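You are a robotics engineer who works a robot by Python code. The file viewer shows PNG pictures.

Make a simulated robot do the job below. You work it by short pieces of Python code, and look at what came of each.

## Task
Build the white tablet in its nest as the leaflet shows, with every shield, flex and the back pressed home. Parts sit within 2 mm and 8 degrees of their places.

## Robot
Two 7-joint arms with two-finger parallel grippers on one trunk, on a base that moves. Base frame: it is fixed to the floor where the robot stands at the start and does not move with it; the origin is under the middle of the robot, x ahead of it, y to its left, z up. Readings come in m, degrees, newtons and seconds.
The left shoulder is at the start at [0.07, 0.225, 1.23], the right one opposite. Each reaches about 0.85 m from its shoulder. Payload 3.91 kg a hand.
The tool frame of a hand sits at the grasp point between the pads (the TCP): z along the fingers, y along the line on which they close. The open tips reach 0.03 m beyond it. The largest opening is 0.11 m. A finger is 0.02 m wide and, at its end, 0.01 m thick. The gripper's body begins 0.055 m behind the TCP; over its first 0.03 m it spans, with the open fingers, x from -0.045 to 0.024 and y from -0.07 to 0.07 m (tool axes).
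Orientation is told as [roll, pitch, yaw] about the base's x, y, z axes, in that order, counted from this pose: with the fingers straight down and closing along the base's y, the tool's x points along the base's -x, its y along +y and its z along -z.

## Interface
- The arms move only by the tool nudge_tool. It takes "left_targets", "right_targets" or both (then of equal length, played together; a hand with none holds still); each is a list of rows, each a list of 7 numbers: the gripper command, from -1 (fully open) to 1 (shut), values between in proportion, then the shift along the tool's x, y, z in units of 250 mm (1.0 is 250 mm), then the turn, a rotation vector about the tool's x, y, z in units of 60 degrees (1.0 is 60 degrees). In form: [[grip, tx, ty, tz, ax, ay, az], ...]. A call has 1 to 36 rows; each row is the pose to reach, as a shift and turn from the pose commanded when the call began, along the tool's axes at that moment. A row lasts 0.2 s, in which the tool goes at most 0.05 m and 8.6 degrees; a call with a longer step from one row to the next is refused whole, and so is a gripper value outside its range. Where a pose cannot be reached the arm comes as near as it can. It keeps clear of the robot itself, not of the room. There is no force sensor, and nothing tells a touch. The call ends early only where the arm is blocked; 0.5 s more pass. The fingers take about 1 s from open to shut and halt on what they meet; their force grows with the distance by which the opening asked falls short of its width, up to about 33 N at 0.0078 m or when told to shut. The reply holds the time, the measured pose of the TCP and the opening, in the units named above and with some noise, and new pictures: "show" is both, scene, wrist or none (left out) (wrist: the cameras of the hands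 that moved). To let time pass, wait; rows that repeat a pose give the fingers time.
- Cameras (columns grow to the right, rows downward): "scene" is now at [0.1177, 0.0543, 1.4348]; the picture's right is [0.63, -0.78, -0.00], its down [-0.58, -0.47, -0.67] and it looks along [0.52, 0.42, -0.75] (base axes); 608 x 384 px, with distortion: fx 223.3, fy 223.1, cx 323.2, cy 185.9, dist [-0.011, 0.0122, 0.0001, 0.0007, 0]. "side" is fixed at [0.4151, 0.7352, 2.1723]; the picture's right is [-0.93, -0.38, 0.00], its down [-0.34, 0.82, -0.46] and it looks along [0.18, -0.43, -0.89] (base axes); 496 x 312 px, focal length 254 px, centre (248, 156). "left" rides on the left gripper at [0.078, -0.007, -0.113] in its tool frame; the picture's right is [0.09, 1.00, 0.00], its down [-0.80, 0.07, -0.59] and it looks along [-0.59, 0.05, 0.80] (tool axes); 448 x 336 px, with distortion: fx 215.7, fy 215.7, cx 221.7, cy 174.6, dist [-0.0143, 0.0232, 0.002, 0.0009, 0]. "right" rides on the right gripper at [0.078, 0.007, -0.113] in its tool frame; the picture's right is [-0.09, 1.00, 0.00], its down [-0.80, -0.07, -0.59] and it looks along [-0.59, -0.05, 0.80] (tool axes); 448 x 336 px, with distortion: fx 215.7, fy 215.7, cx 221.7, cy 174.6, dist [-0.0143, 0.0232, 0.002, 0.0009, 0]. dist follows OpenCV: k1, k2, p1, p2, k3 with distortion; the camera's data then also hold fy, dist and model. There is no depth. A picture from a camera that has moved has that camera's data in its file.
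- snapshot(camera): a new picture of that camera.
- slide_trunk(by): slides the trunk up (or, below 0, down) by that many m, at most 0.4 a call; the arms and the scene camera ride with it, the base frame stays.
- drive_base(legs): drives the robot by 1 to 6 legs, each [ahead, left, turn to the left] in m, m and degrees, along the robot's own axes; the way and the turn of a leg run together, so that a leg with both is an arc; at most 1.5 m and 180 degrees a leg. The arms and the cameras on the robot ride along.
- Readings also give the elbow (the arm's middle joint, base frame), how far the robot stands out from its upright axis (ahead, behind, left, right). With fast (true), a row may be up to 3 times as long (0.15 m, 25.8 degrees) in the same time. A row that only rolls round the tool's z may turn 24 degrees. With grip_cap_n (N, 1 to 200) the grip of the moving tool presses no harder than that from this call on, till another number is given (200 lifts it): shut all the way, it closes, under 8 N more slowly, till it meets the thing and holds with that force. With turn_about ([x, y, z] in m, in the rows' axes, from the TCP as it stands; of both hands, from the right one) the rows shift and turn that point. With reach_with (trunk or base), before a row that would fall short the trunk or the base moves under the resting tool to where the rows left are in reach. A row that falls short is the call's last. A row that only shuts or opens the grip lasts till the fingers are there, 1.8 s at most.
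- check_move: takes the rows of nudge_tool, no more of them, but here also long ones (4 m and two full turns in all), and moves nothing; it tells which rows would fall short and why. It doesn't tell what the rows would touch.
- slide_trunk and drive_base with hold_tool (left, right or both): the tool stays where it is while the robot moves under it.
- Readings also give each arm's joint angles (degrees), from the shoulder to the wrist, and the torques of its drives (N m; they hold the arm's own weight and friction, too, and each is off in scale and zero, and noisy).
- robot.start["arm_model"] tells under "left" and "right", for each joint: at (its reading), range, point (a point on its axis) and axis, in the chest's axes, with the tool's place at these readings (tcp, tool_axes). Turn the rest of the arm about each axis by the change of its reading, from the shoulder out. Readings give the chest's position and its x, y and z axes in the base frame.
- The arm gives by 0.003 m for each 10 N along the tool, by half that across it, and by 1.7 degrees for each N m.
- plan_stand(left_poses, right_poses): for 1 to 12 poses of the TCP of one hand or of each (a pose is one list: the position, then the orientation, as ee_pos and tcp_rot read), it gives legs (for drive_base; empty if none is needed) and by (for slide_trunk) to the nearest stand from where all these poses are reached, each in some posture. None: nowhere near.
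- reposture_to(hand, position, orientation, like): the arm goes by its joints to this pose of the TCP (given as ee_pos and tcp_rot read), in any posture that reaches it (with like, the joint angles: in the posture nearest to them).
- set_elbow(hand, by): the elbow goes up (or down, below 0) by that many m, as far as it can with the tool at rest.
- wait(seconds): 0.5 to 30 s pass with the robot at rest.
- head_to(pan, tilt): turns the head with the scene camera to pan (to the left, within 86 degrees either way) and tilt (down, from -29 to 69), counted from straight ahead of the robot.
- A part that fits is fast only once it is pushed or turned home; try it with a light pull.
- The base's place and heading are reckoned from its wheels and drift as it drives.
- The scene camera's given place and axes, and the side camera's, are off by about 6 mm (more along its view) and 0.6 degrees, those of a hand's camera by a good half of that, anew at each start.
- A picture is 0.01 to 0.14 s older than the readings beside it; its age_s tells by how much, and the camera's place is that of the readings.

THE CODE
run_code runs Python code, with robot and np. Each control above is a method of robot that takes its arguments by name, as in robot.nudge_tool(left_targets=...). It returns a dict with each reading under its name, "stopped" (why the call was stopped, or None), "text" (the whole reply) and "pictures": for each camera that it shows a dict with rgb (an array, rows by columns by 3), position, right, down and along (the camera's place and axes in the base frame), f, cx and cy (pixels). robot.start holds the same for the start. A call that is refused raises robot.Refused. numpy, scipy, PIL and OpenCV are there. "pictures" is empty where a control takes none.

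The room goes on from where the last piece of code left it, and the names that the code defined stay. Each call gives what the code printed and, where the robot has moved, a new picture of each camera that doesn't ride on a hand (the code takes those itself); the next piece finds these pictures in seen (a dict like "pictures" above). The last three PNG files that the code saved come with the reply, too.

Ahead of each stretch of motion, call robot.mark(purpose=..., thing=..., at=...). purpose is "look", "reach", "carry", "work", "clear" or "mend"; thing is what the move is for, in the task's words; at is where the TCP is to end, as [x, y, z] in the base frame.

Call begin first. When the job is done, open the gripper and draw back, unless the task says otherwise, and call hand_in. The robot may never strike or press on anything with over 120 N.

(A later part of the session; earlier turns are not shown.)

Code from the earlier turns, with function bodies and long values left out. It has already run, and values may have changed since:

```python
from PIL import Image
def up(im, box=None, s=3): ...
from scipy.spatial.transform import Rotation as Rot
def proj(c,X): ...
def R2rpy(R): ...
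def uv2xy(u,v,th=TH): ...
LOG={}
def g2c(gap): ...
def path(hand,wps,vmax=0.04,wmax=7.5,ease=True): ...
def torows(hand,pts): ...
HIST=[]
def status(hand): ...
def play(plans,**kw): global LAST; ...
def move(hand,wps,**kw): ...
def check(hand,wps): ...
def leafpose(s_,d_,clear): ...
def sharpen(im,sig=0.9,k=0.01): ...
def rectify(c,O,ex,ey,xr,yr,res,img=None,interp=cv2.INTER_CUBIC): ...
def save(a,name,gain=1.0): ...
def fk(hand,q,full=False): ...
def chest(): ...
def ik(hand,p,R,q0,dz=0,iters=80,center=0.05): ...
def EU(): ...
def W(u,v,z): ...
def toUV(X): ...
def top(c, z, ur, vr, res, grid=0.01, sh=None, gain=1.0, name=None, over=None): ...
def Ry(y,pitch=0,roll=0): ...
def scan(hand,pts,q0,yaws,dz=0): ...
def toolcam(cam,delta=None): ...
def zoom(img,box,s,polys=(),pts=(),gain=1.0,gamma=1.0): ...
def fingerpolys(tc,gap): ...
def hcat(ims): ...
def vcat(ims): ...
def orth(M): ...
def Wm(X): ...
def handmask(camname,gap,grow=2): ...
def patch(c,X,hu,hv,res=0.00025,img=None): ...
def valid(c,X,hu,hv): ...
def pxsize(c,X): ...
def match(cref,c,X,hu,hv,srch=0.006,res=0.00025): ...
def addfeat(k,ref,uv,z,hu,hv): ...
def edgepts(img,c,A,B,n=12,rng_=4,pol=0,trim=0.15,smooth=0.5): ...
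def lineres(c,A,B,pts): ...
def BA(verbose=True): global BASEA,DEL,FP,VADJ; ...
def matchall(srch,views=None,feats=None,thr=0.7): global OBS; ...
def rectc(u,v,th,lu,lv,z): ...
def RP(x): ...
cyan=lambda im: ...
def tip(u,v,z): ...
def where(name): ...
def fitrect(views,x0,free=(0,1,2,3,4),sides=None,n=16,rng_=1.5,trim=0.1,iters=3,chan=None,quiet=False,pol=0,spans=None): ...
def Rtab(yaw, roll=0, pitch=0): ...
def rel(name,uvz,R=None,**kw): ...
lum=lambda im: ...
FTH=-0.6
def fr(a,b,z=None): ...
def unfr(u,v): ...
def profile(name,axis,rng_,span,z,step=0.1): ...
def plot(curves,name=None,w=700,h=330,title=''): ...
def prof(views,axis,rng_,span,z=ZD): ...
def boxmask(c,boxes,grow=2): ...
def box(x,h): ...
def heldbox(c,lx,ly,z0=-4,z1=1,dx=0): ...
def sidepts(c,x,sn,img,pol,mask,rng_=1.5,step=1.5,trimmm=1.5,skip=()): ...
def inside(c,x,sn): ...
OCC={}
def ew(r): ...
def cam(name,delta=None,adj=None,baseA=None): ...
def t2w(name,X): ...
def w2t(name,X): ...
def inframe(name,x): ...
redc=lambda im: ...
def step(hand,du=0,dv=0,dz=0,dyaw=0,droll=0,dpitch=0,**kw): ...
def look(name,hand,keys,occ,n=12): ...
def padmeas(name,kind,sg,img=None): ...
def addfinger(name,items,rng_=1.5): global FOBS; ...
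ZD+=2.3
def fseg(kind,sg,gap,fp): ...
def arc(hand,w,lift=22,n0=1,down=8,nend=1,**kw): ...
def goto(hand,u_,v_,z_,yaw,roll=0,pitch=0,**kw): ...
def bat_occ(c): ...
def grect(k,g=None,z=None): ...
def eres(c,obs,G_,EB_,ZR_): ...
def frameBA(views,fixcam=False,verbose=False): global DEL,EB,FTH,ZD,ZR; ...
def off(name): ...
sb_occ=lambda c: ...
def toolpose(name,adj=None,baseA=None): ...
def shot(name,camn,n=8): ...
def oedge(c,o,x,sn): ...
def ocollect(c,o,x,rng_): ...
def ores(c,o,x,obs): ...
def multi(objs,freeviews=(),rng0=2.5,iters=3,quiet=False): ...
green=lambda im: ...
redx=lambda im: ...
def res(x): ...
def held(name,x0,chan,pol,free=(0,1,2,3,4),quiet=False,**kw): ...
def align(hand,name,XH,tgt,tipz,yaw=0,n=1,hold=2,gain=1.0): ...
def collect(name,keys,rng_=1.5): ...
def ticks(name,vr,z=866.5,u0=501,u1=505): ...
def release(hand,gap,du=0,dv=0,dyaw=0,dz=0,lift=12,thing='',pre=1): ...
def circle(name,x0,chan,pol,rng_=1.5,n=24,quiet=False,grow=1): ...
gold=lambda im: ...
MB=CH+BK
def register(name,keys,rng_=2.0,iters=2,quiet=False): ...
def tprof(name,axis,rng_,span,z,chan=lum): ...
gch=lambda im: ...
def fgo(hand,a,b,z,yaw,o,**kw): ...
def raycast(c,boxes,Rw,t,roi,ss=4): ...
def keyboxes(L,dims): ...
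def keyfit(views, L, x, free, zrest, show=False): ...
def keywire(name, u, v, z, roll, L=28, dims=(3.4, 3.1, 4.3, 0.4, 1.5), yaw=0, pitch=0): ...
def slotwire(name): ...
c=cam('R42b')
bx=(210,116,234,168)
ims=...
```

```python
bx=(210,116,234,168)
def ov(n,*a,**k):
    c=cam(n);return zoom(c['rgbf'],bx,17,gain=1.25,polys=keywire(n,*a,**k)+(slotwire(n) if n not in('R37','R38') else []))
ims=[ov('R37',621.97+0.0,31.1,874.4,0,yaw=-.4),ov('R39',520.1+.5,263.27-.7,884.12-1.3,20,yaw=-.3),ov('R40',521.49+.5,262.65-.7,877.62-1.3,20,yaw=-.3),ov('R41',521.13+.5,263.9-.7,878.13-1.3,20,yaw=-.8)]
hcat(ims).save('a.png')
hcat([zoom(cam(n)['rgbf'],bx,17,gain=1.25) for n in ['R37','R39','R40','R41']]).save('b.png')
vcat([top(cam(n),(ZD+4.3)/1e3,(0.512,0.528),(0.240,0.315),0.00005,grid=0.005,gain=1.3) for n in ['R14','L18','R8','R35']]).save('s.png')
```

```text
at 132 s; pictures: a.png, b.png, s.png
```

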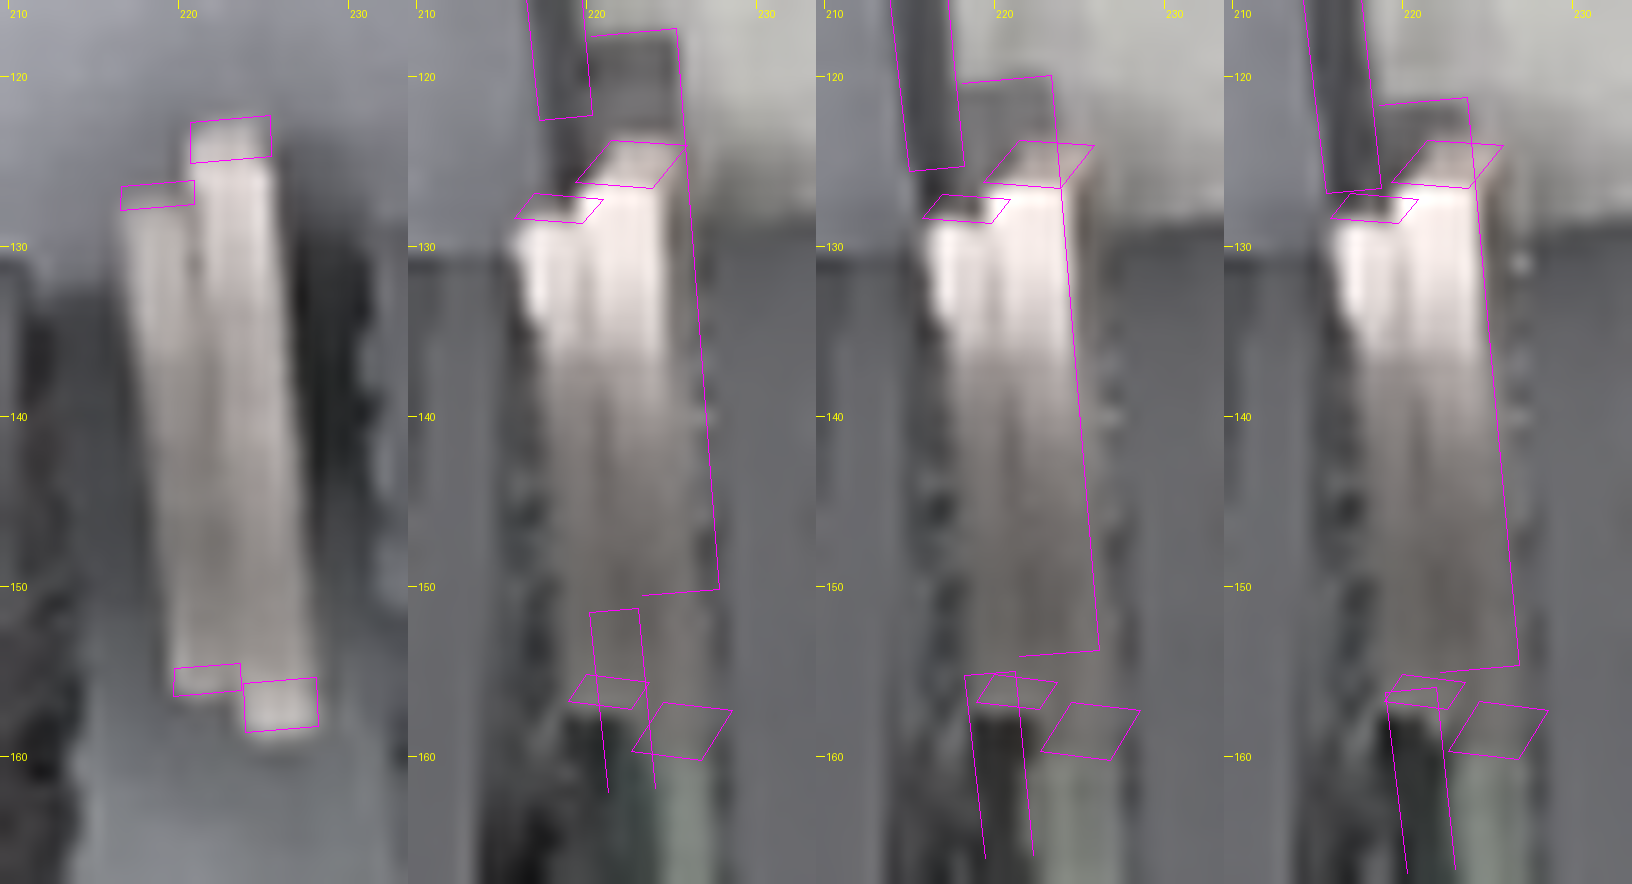

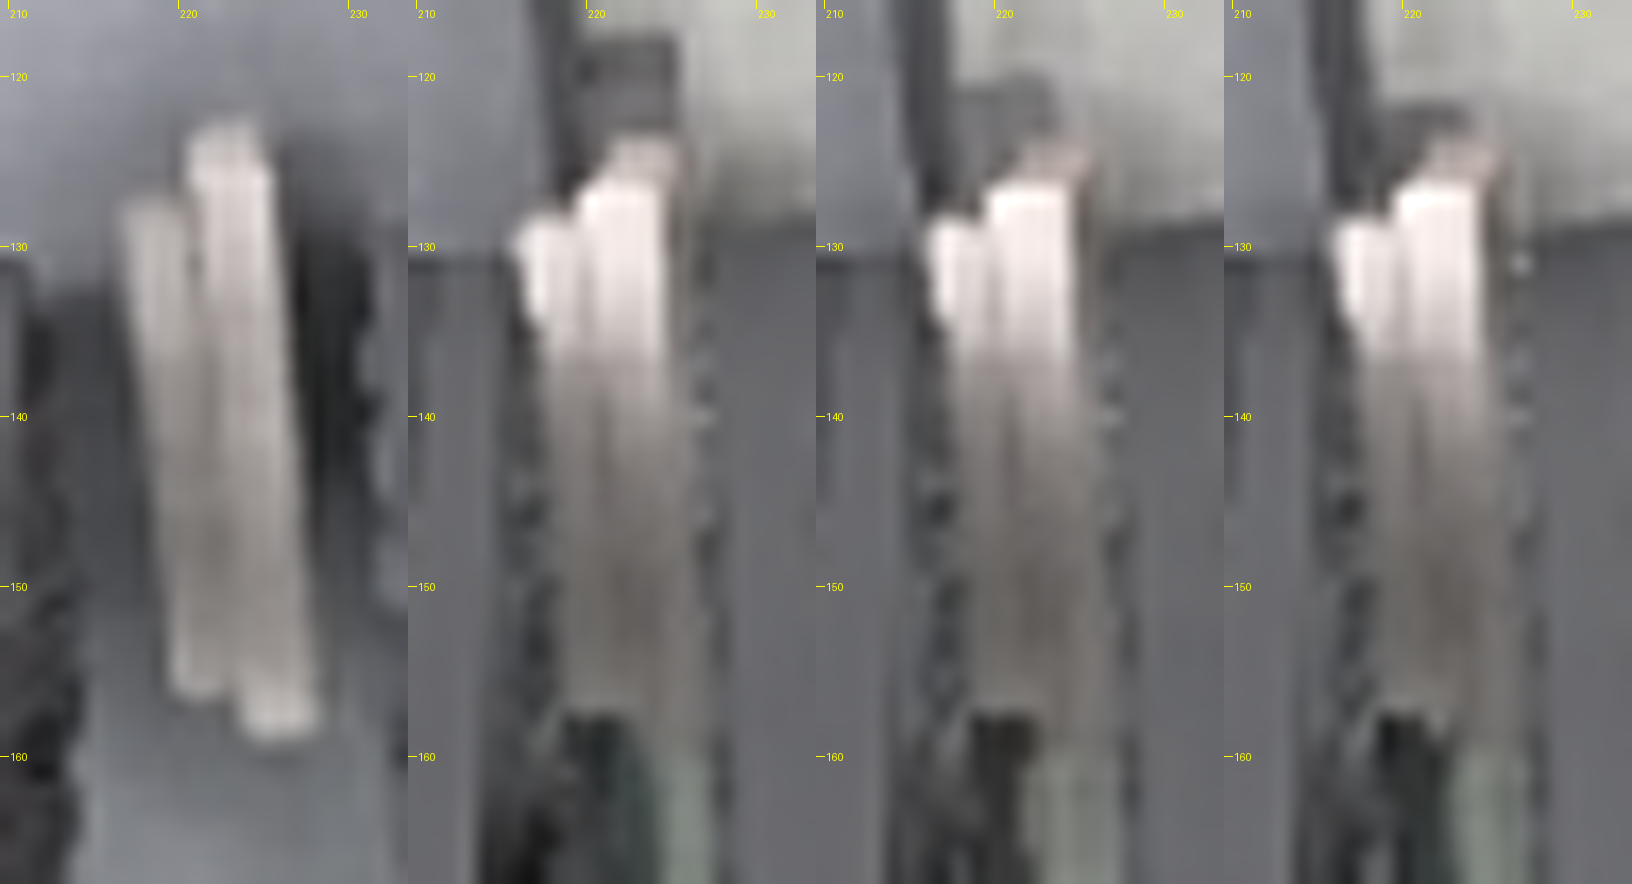

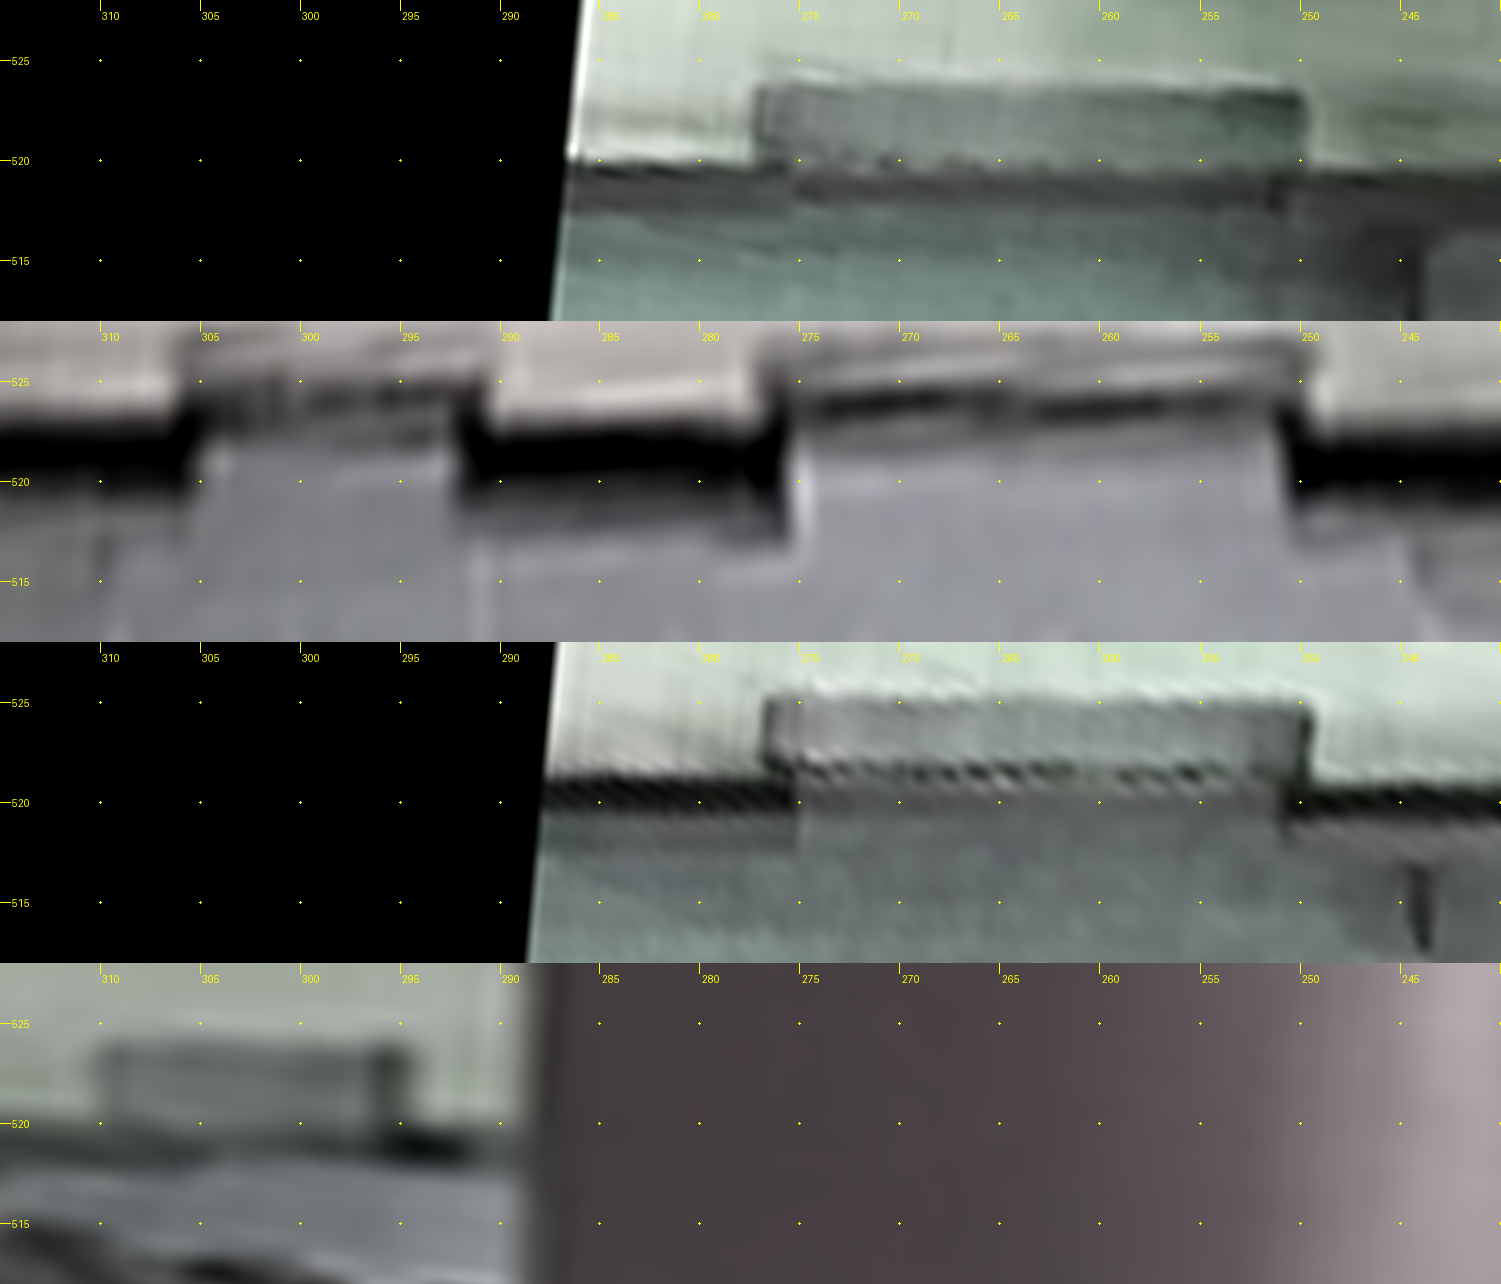

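```python
robot.mark(purpose='mend',thing='white volume key',at=list(tip(520.2,263.3,ZD+0.7)))
move('right',[step('right',1.2,-0.4,0.3,0.1,n=1,hold=1)])
look('R43','right',['RIM','sL']+MB,lambda c:[heldbox(c,30,8,-3,3)],n=16);print(off('R43'))
X,r=where('R43')
c=cam('R43')
hcat([zoom(c['rgbf'],bx,17,gain=1.25),ov('R43',X[0]-1.6,X[1]-.6,X[2]+2.04,-28,yaw=r[2]+90),zoom(cam('R42b')['rgbf'],bx,17,gain=1.25)]).save('a.png')
for h in HIST[-2:]: print(h[4]['right_joint torques'])
```

```text
right t 132.2 ee [0.4743 0.3396 0.9065] [-0.3, -0.2, -82.3] gap 0.0062 err mm [-2.6 -1.9  2.2] deg [-0.24  0.27 -0.42] q [102.7, -2.0, -113.0, 100.2, -64.8, 8.4, -77.9] elbow [0.515, 0.0789, 1.2895] chest z 1.2305 stopped None
R43 adj [ 0.39 -0.22 -0.58] [0.   0.31 0.16] edges 28 rms 0.21 bCo.r -0.31 bCo.n -0.35 b4.r -0.39 b4.n -0.47 b4.l -0.30 dC.n -0.32 dC.l -0.60
R43 tip uvz [521.33 263.27 875.35] rpy [ -0.49  -0.11 -90.8 ] gap 0.0062 cmd tip [523.07 265.48 874.27]
[ 1.73926755  2.20665878 -1.08288695]
R43 tip uvz [521.33 263.27 875.35] rpy [ -0.49  -0.11 -90.8 ] gap 0.0062 cmd tip [523.07 265.48 874.27]
[12.25, 1.1, 5.59, -1.05, 0.08, 0.05, 0.0]
[13.04, 2.49, 5.73, -1.03, 0.09, 0.04, 0.01]
at 132 s; pictures: scene, side, a.png
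```

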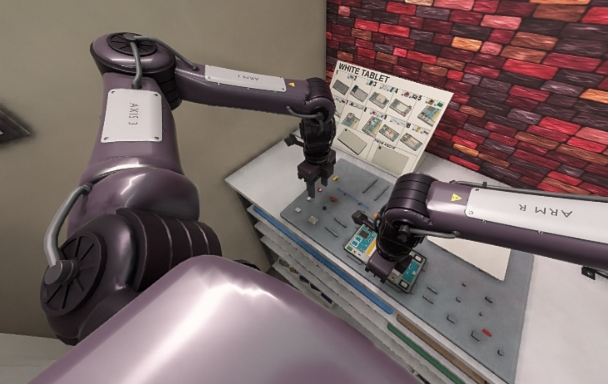

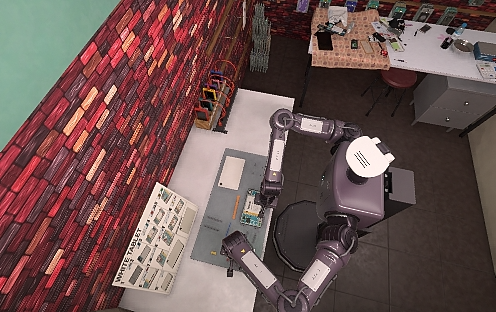

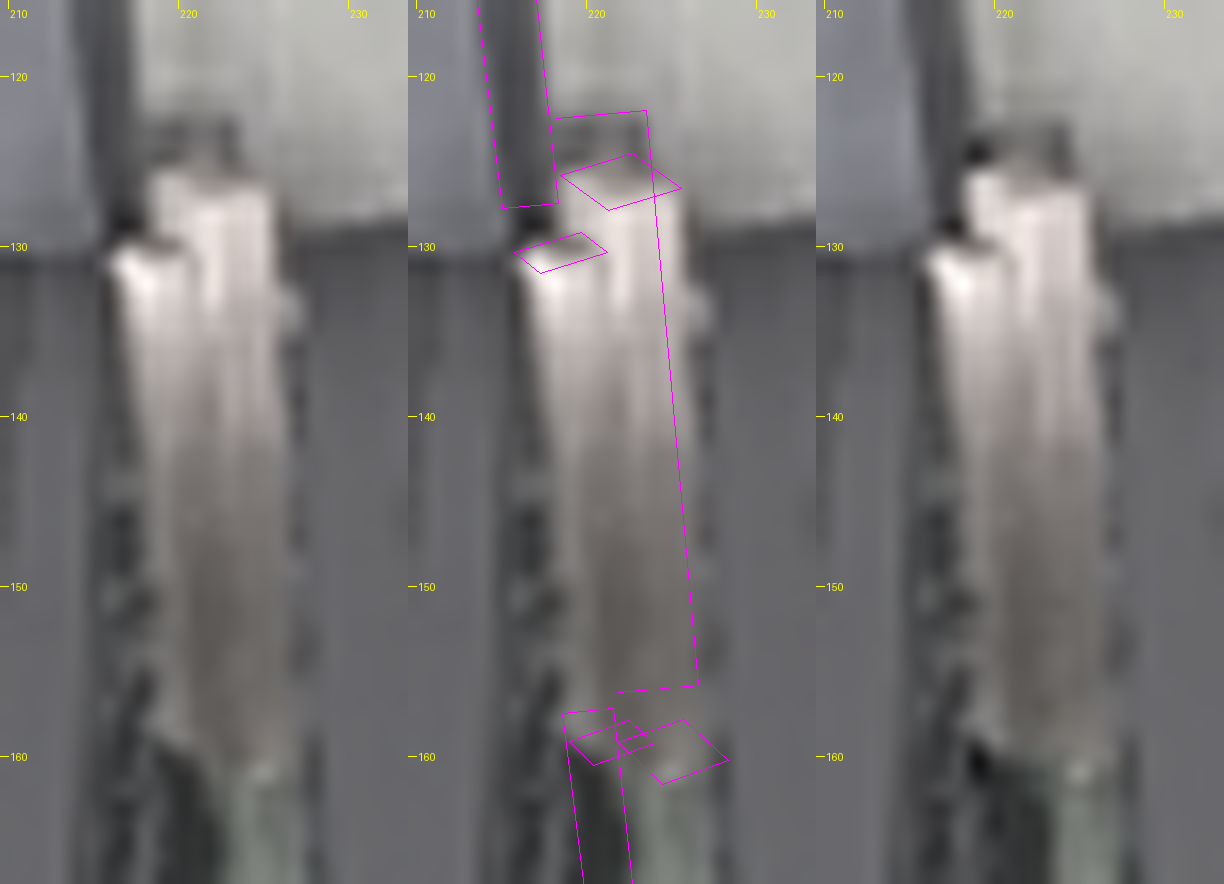

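```python
move('right',[step('right',0.3,0,-0.3,0,n=1),step('right',0.2,0,-1.6,0,n=2,hold=1)])
look('R44','right',['RIM','sL']+MB,lambda c:[heldbox(c,30,8,-3,3)],n=16);print(off('R44'))
X,r=where('R44')
c=cam('R44')
hcat([zoom(c['rgbf'],bx,17,gain=1.25),ov('R44',X[0]-1.6,X[1]-.6,X[2]+2.04,-28,yaw=r[2]+90),zoom(cam('R43')['rgbf'],bx,17,gain=1.25)]).save('a.png')
for h in HIST[-2:]: print(h[4]['right_joint torques'])
```

```text
right t 133.3 ee [0.4758 0.3386 0.9033] [-0.3, -0.2, -82.3] gap 0.0062 err mm [-1.3 -3.   0.6] deg [-0.24  0.27 -0.42] q [102.5, -2.0, -113.3, 100.0, -64.6, 8.3, -78.1] elbow [0.5131, 0.076, 1.2865] chest z 1.2305 stopped None
R44 adj [0.4  0.43 0.34] [0.02 0.26 0.08] edges 28 rms 0.21 bCo.n -0.49 b4.r -0.40 b4.n -0.46 dC.l -0.50
R44 tip uvz [522.05 262.95 873.14] rpy [ -0.41  -0.06 -90.81] gap 0.0062 cmd tip [523.27 265.48 872.67]
[ 1.21483775  2.53315772 -0.4696496 ]
R44 tip uvz [522.05 262.95 873.14] rpy [ -0.41  -0.06 -90.81] gap 0.0062 cmd tip [523.27 265.48 872.67]
[13.04, 2.49, 5.73, -1.03, 0.09, 0.04, 0.01]
[12.43, 2.42, 5.63, -0.68, 0.13, -0.05, 0.09]
at 133 s; pictures: scene, side, a.png
```

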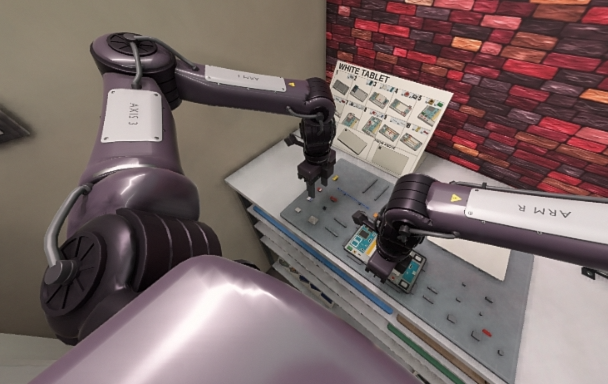

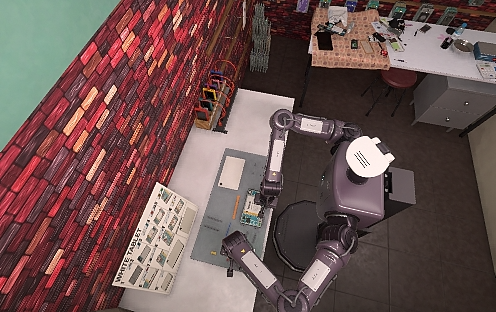

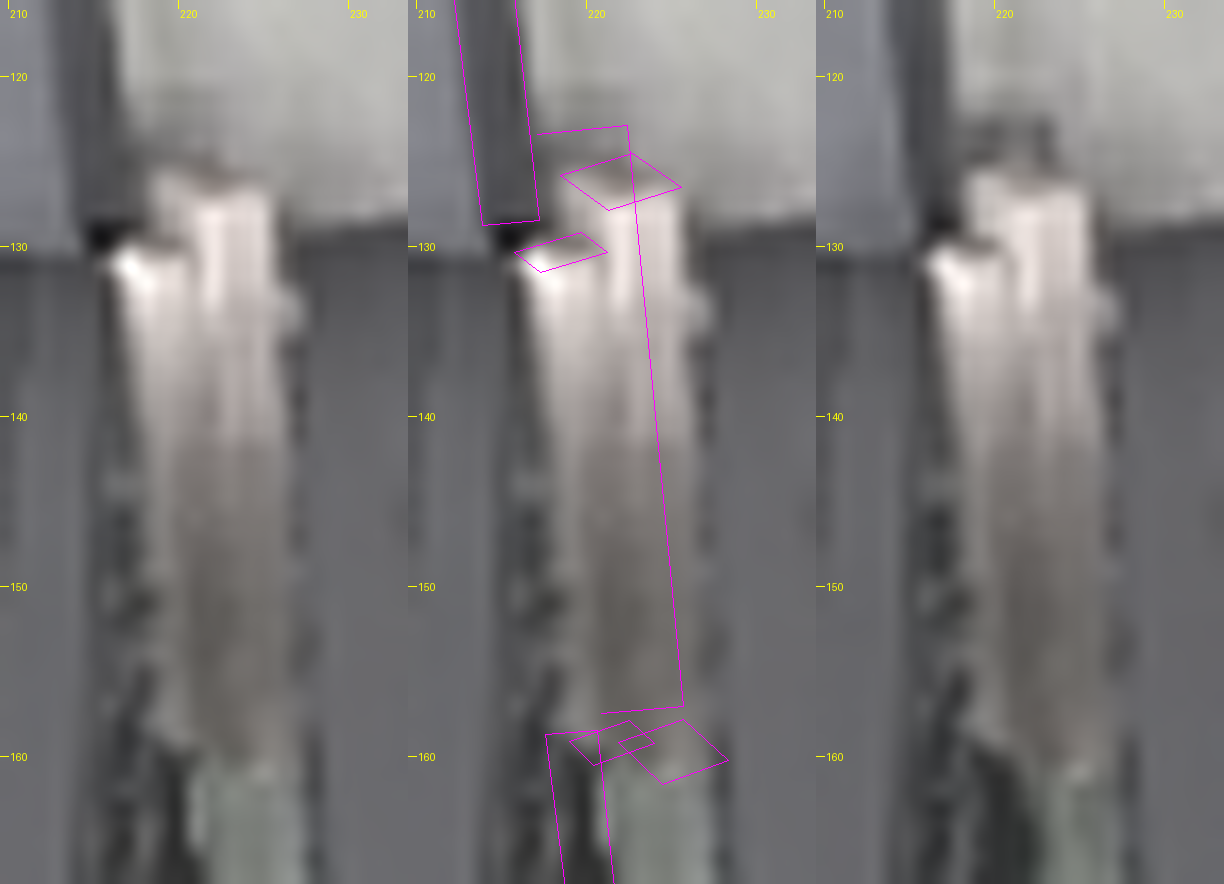

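```python
move('right',[step('right',-1.0,0.35,0.1,0,n=1,hold=1)])
look('R45','right',['RIM','sL']+MB,lambda c:[heldbox(c,30,8,-3,3)],n=16);print(off('R45'))
X,r=where('R45')
c=cam('R45')
hcat([zoom(c['rgbf'],bx,17,gain=1.25),ov('R45',X[0]-1.5,X[1]-.5,X[2]+2.04,-28,yaw=r[2]+90),zoom(cam('R44')['rgbf'],bx,17,gain=1.25)]).save('a.png')
for h in HIST[-2:]: print(h[4]['right_joint torques'])
```

```text
right t 133.7 ee [0.4762 0.3397 0.9032] [-0.3, -0.2, -82.3] gap 0.0062 err mm [ 0.2 -2.1  0.4] deg [-0.24  0.27 -0.42] q [102.5, -2.1, -113.2, 100.2, -64.7, 8.2, -77.9] elbow [0.5131, 0.076, 1.2865] chest z 1.2305 stopped None
R45 adj [-0.33  0.03  0.52] [0.02 0.25 0.18] edges 28 rms 0.22 bCo.r -0.34 bCo.n -0.49 bCo.l -0.31 b4.n -0.57 dC.n -0.42 dC.l -0.69
R45 tip uvz [520.99 263.32 873.34] rpy [ -0.4   -0.13 -90.83] gap 0.0062 cmd tip [522.27 265.83 872.77]
[ 1.27342508  2.5100128  -0.57727471]
R45 tip uvz [520.99 263.32 873.34] rpy [ -0.4   -0.13 -90.83] gap 0.0062 cmd tip [522.27 265.83 872.77]
[12.43, 2.42, 5.63, -0.68, 0.13, -0.05, 0.09]
[12.99, 1.11, 5.86, -0.64, 0.0, 0.05, 0.06]
at 134 s; pictures: scene, side, a.png
```

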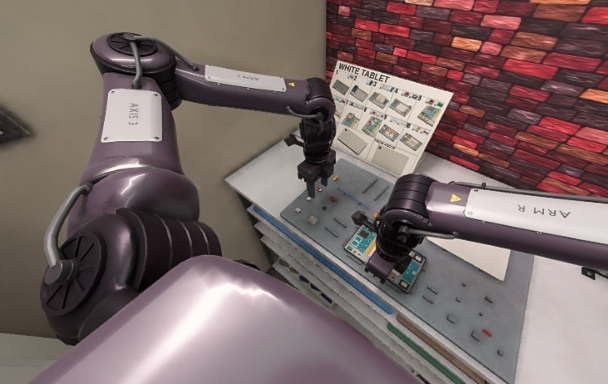

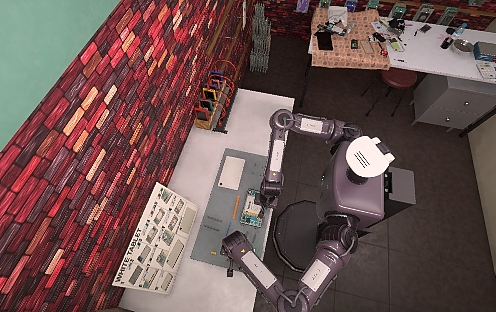

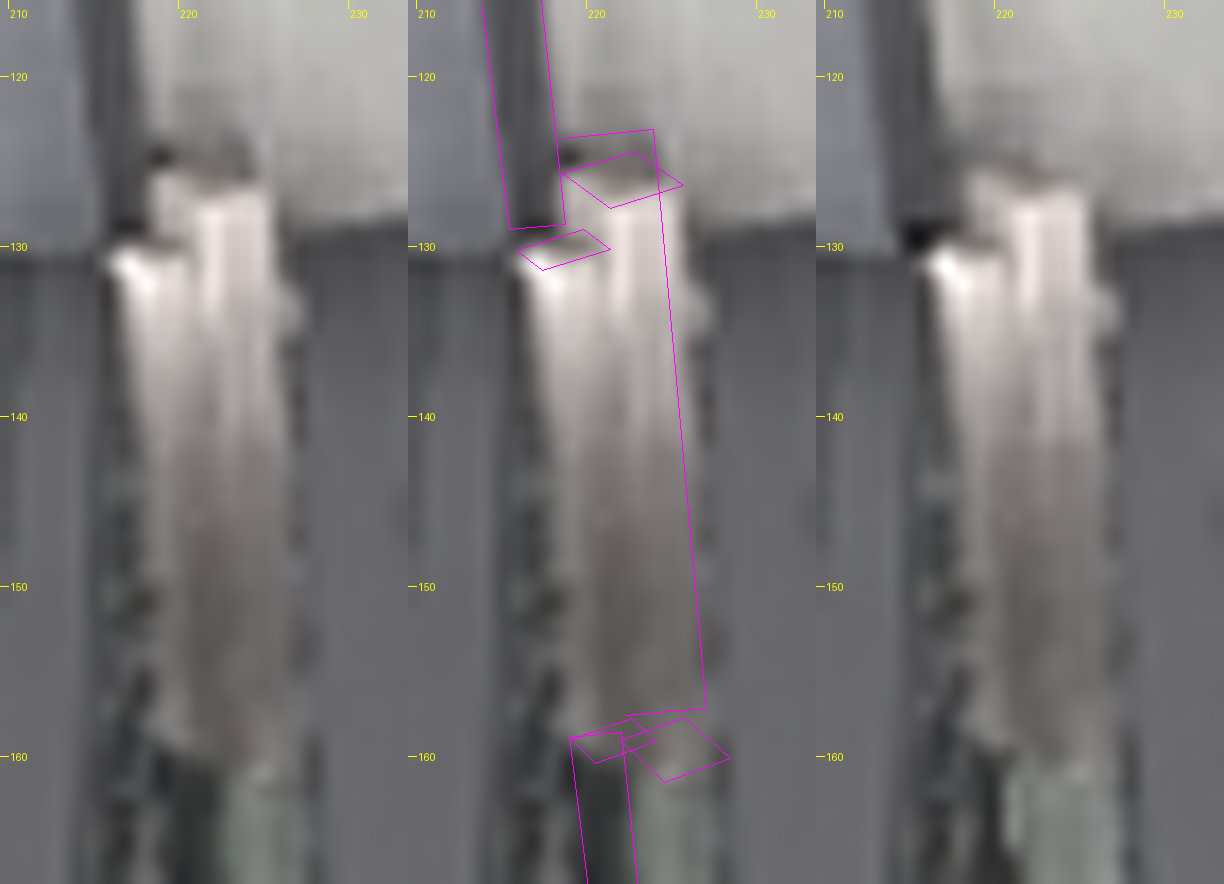

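```python
move('right',[step('right',-1.4,0.0,0.0,0,n=3,hold=1)],grip_cap_n=4)
look('R46','right',['RIM','sL']+MB,lambda c:[heldbox(c,30,8,-3,3)],n=16);print(off('R46'))
X,r=where('R46')
c=cam('R46')
hcat([zoom(c['rgbf'],bx,17,gain=1.25),ov('R46',X[0]-.2,X[1]-.5,X[2]+0.7,0,yaw=r[2]+90),zoom(cam('R45')['rgbf'],bx,17,gain=1.25)]).save('a.png')
for h in HIST[-2:]: print(h[4]['right_joint torques'])
```

```text
right t 134.6 ee [0.4751 0.3402 0.9025] [-0.1, -0.3, -82.0] gap 0.0063 err mm [ 0.4 -1.4 -0.3] deg [-0.31  0.06 -0.12] q [102.5, -2.4, -113.2, 100.2, -64.8, 8.2, -78.0] elbow [0.5141, 0.0816, 1.2867] chest z 1.2304 stopped None
R46 adj [ 0.7  -1.02  0.7 ] [0.   0.26 0.33] edges 30 rms 0.24 sL.n 0.38 bCo.r -0.45 bCo.n -0.36 b4.r -0.34 b4.n -0.45 dC.n -0.40 dC.l -0.44
R46 tip uvz [520.91 263.36 872.81] rpy [ -0.26  -0.27 -90.36] gap 0.0063 cmd tip [520.87 265.83 872.77]
[-0.03886603  2.46408822 -0.0428235 ]
R46 tip uvz [520.91 263.36 872.81] rpy [ -0.26  -0.27 -90.36] gap 0.0063 cmd tip [520.87 265.83 872.77]
[12.99, 1.11, 5.86, -0.64, 0.0, 0.05, 0.06]
[12.35, 0.52, 6.07, -0.09, 0.33, 0.31, 0.04]
at 135 s; pictures: scene, side, a.png
```

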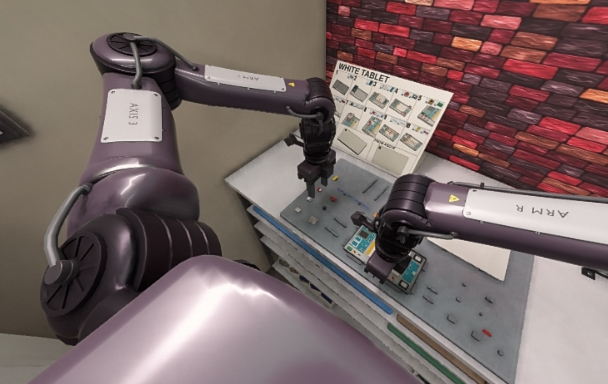

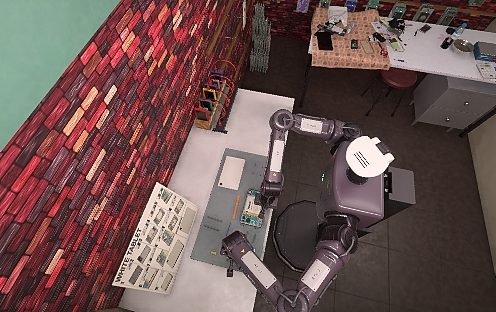

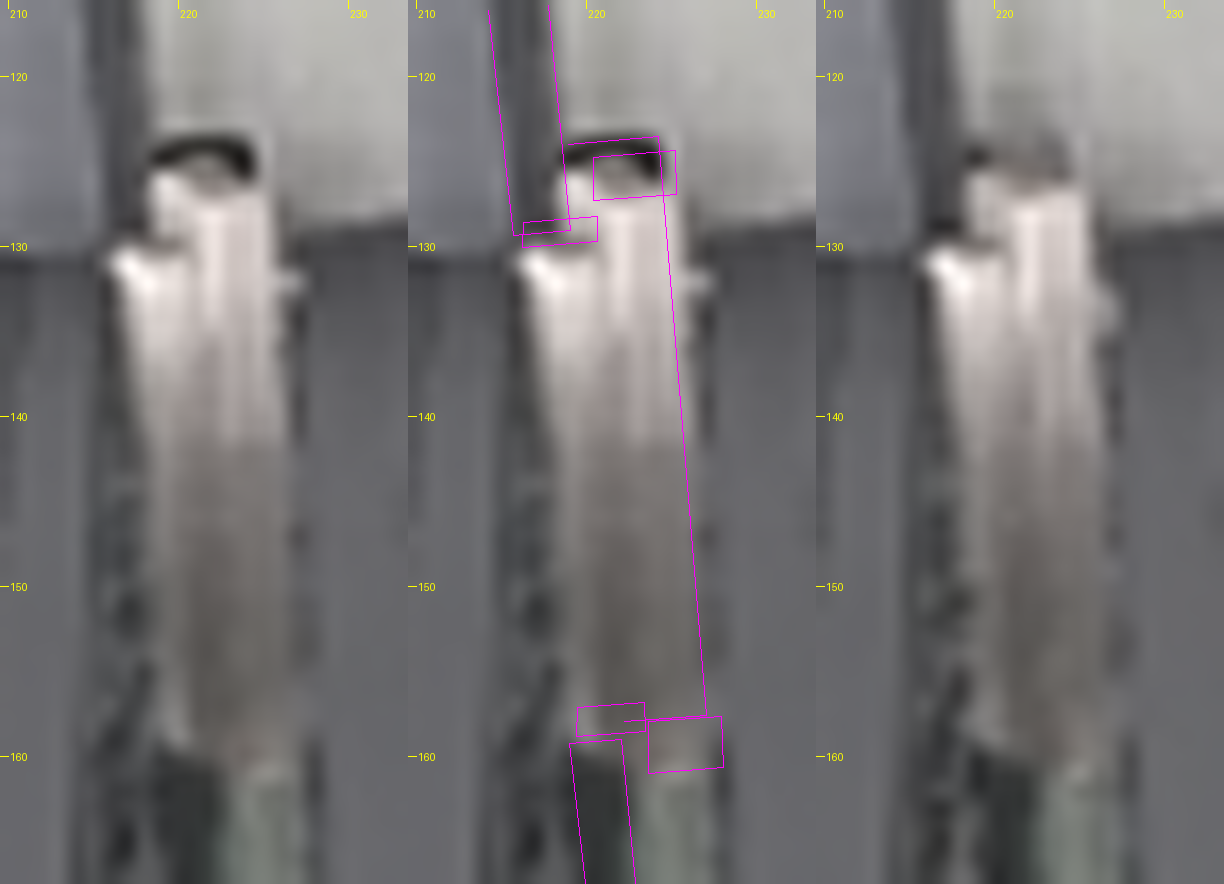

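```python
robot.mark(purpose='clear',thing='white volume key',at=list(tip(520,263.3,ZD+0.7)))
move('right',[step('right',0,0,0.3,0,g=g2c(0.0105),gnow=True,hold=3)],grip_cap_n=8)
look('R47','right',['RIM','sL']+MB,lambda c:[heldbox(c,30,8,-3,3)],n=16);print(off('R47'))
X,r=where('R47')
c=cam('R47')
hcat([zoom(c['rgbf'],bx,17,gain=1.25),ov('R47',519.8,262.85,ZD-1.8,0,yaw=FTH),zoom(cam('R46')['rgbf'],bx,17,gain=1.25)]).save('a.png')
for h in HIST[-2:]: print(h[4]['right_joint torques'])
```

```text
right t 136.1 ee [0.4733 0.3375 0.9036] [0.0, -0.3, -81.8] gap 0.0104 err mm [-1.4 -4.1  0.5] deg [-0.3  -0.04  0.08] q [102.6, -2.2, -113.2, 100.5, -64.7, 7.9, -77.9] elbow [0.5139, 0.0808, 1.2883] chest z 1.2305 stopped None
R47 adj [0.99 1.13 0.09] [0.02 0.31 0.25] edges 29 rms 0.24 bCo.r -0.42 bCo.n -0.46 b4.r -0.36 b4.n -0.55 dC.l -0.57
R47 tip uvz [520.23 263.01 873.41] rpy [ -0.17  -0.16 -90.32] gap 0.0104 cmd tip [520.87 265.83 873.07]
[ 0.63154036  2.81789448 -0.34027275]
R47 tip uvz [520.23 263.01 873.41] rpy [ -0.17  -0.16 -90.32] gap 0.0104 cmd tip [520.87 265.83 873.07]
[12.35, 0.52, 6.07, -0.09, 0.33, 0.31, 0.04]
[13.04, 2.41, 5.88, -0.64, 0.0, -0.04, 0.06]
at 136 s; pictures: scene, side, a.png
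```

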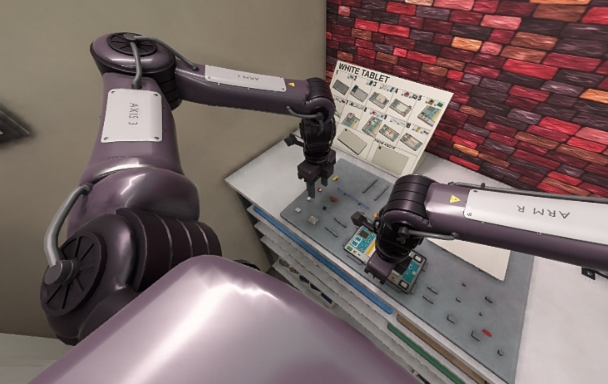

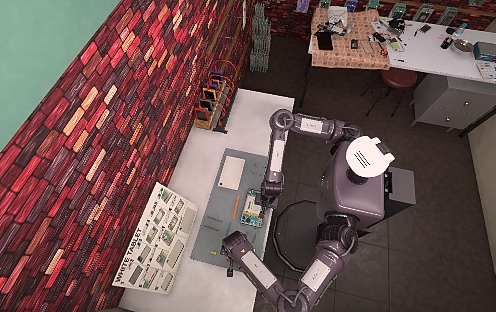

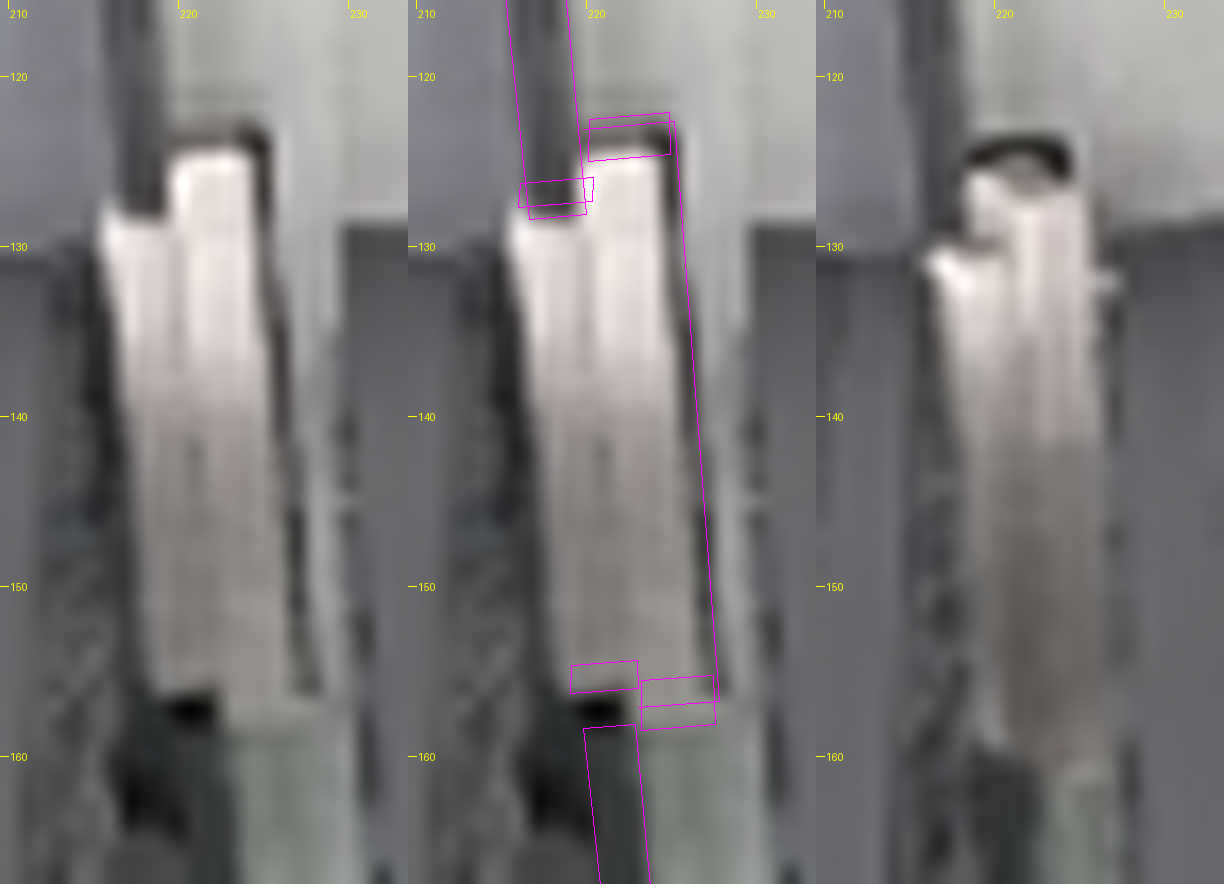

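```python
hcat([top(cam(n),0.8674,(0.505,0.595),(-0.025,0.065),0.00015,gain=1.1) for n in ['R37','R29']]).save('a.png')
ims=[]
for n in ['R37','R29','R28','R10','R24','R17','R3']:
    c=cam(n);q=proj(c,Wm(np.array([[549.3,19.6,869.5]])/1e3))[0].round().astype(int)
    if 12<q[0]<436 and 16<q[1]<320: ims.append(zoom(c['rgbf'],(q[0]-12,q[1]-16,q[0]+12,q[1]+16),10,gain=1.2));print(n,q)
hcat(ims).save('b.png')
```

```text
R37 [136 157]
R29 [193 201]
R28 [195 194]
R10 [245 200]
R24 [249 168]
R17 [183 120]
R3 [207 109]
at 136 s; pictures: a.png, b.png
```

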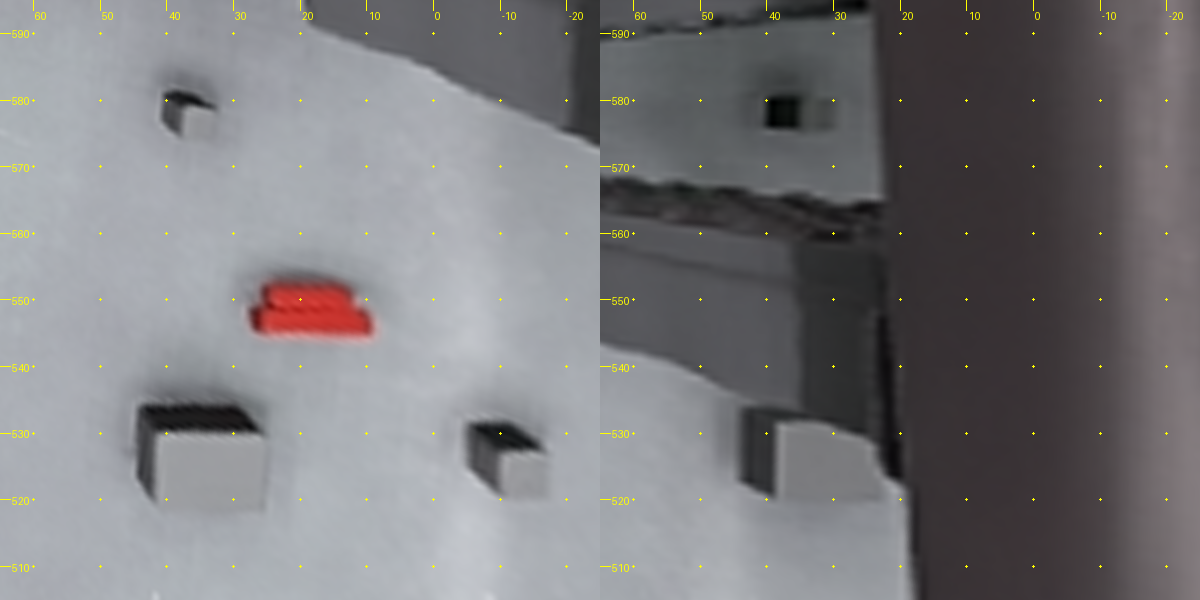

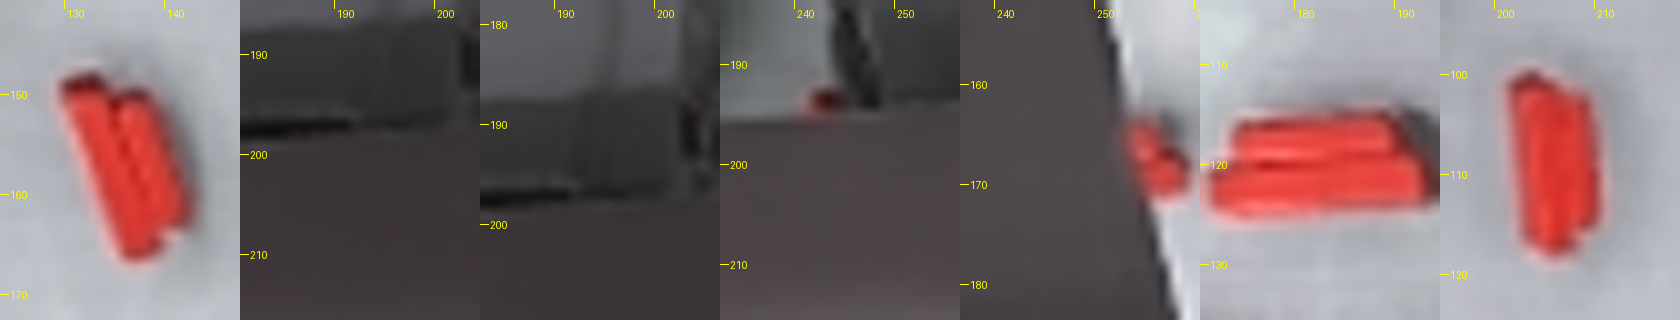

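```python
robot.mark(purpose='reach',thing='red power key',at=list(tip(549.3,19.3,868)))
w=goto('right',549.3+2.0,19.0+2.3,877+.3,-92,g=g2c(0.014))
move('right',arc('right',w,lift=22,n0=2))
shot('R48','right',24);where('R48')
c=cam('R48');up(np.clip(c['rgbf'],0,255).astype(np.uint8),None,2).save('a.png')
q=proj(c,Wm(np.array([[549.3,19.6,869.5]])/1e3))[0].round().astype(int);print(q)
zoom(c['rgbf'],(q[0]-12,q[1]-16,q[0]+12,q[1]+16),24,gain=1.3).save('b.png')
```

```text
right t 139.2 ee [0.542  0.103  0.9081] [-0.2, -0.3, -83.3] gap 0.0131 err mm [ 0.3 -1.4  0.8] deg [-0.32  0.16 -0.  ] q [112.1, 41.1, -128.1, 120.5, -62.2, 2.9, -103.8] elbow [0.476, -0.1434, 1.3068] chest z 1.23 stopped None
R48 tip uvz [550.62  19.1  878.54] rpy [ -0.11  -0.24 -92.1 ] gap 0.0131 cmd tip [551.3  21.3 877.3]
[221 135]
at 139 s; pictures: scene, side, a.png, b.png
```

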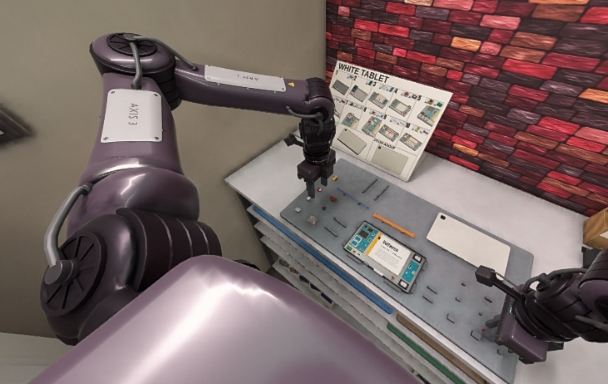

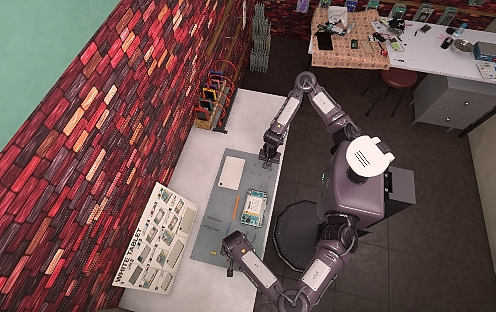

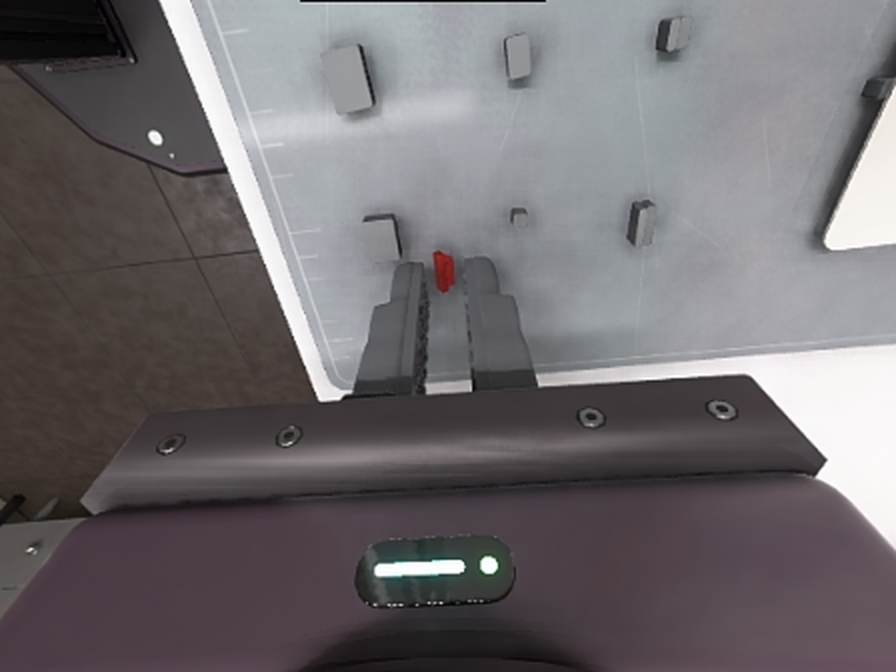

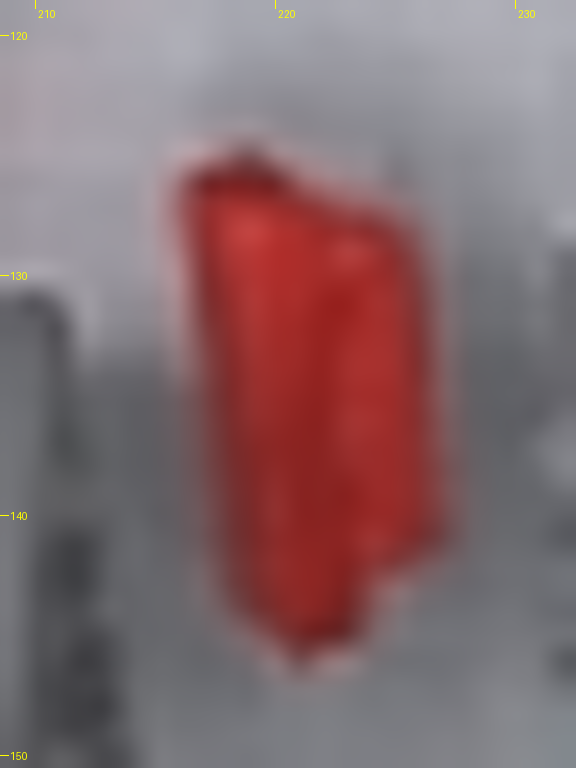

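```python
views=['R48','R37','R17','R3']
res_={}
for lab,x0,free in [('tipped',[549.3,19.6,-2,25,867.4,3.4,3.1,4.3,0.4,1.5],(0,1,2,3)),('inverted',[549.3,19.6,-2,0,867.4,3.4,3.1,4.3,1.5,0.4],(0,1,2,3)),('inv20',[549.3,19.6,-2,20,867.4,3.4,3.1,4.3,1.5,0.4],(0,1,2,3)),('free',[549.3,19.6,-2,20,867.4,3.4,3.1,4.3,1.0,1.0],(0,1,2,3,5,6,7,8,9))]:
    print(lab);res_[lab]=keyfit(views,16,np.array(x0,float),free,867.4)
def gi(a,s=12): return Image.fromarray(np.clip((a-20)*1.8,0,255).astype(np.uint8)).resize((a.shape[1]*s,a.shape[0]*s),Image.BICUBIC).convert('RGB')
hcat([gi(res_[k][1][0]) for k in res_]).save('a.png')
```

```text
tipped
[549.64  19.64  -0.19  14.98 867.4    3.4    3.1    4.3    0.4    1.5 ] rms 7.26 [ 0.7 -0.1  0.5  0.6 -0.5 -0.3 -0.8 -0.1]
inverted
[549.89  19.58  -0.44  -6.29 867.4    3.4    3.1    4.3    1.5    0.4 ] rms 7.66 [ 0.5 -0.1  0.7  0.7 -0.2 -0.4 -0.9 -0.2]
inv20
[549.61  19.69  -0.35  16.29 867.4    3.4    3.1    4.3    1.5    0.4 ] rms 7.46 [ 0.7 -0.1  0.5  0.6 -0.4 -0.3 -0.7 -0.1]
free
[549.59  19.6   -0.39  16.5  867.4    3.58   3.     3.56   0.1    0.6 ] rms 7.20 [ 0.8 -0.1  0.4  0.5 -0.5 -0.2 -0.7 -0.1]
at 139 s; pictures: none, as the robot has not moved
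```

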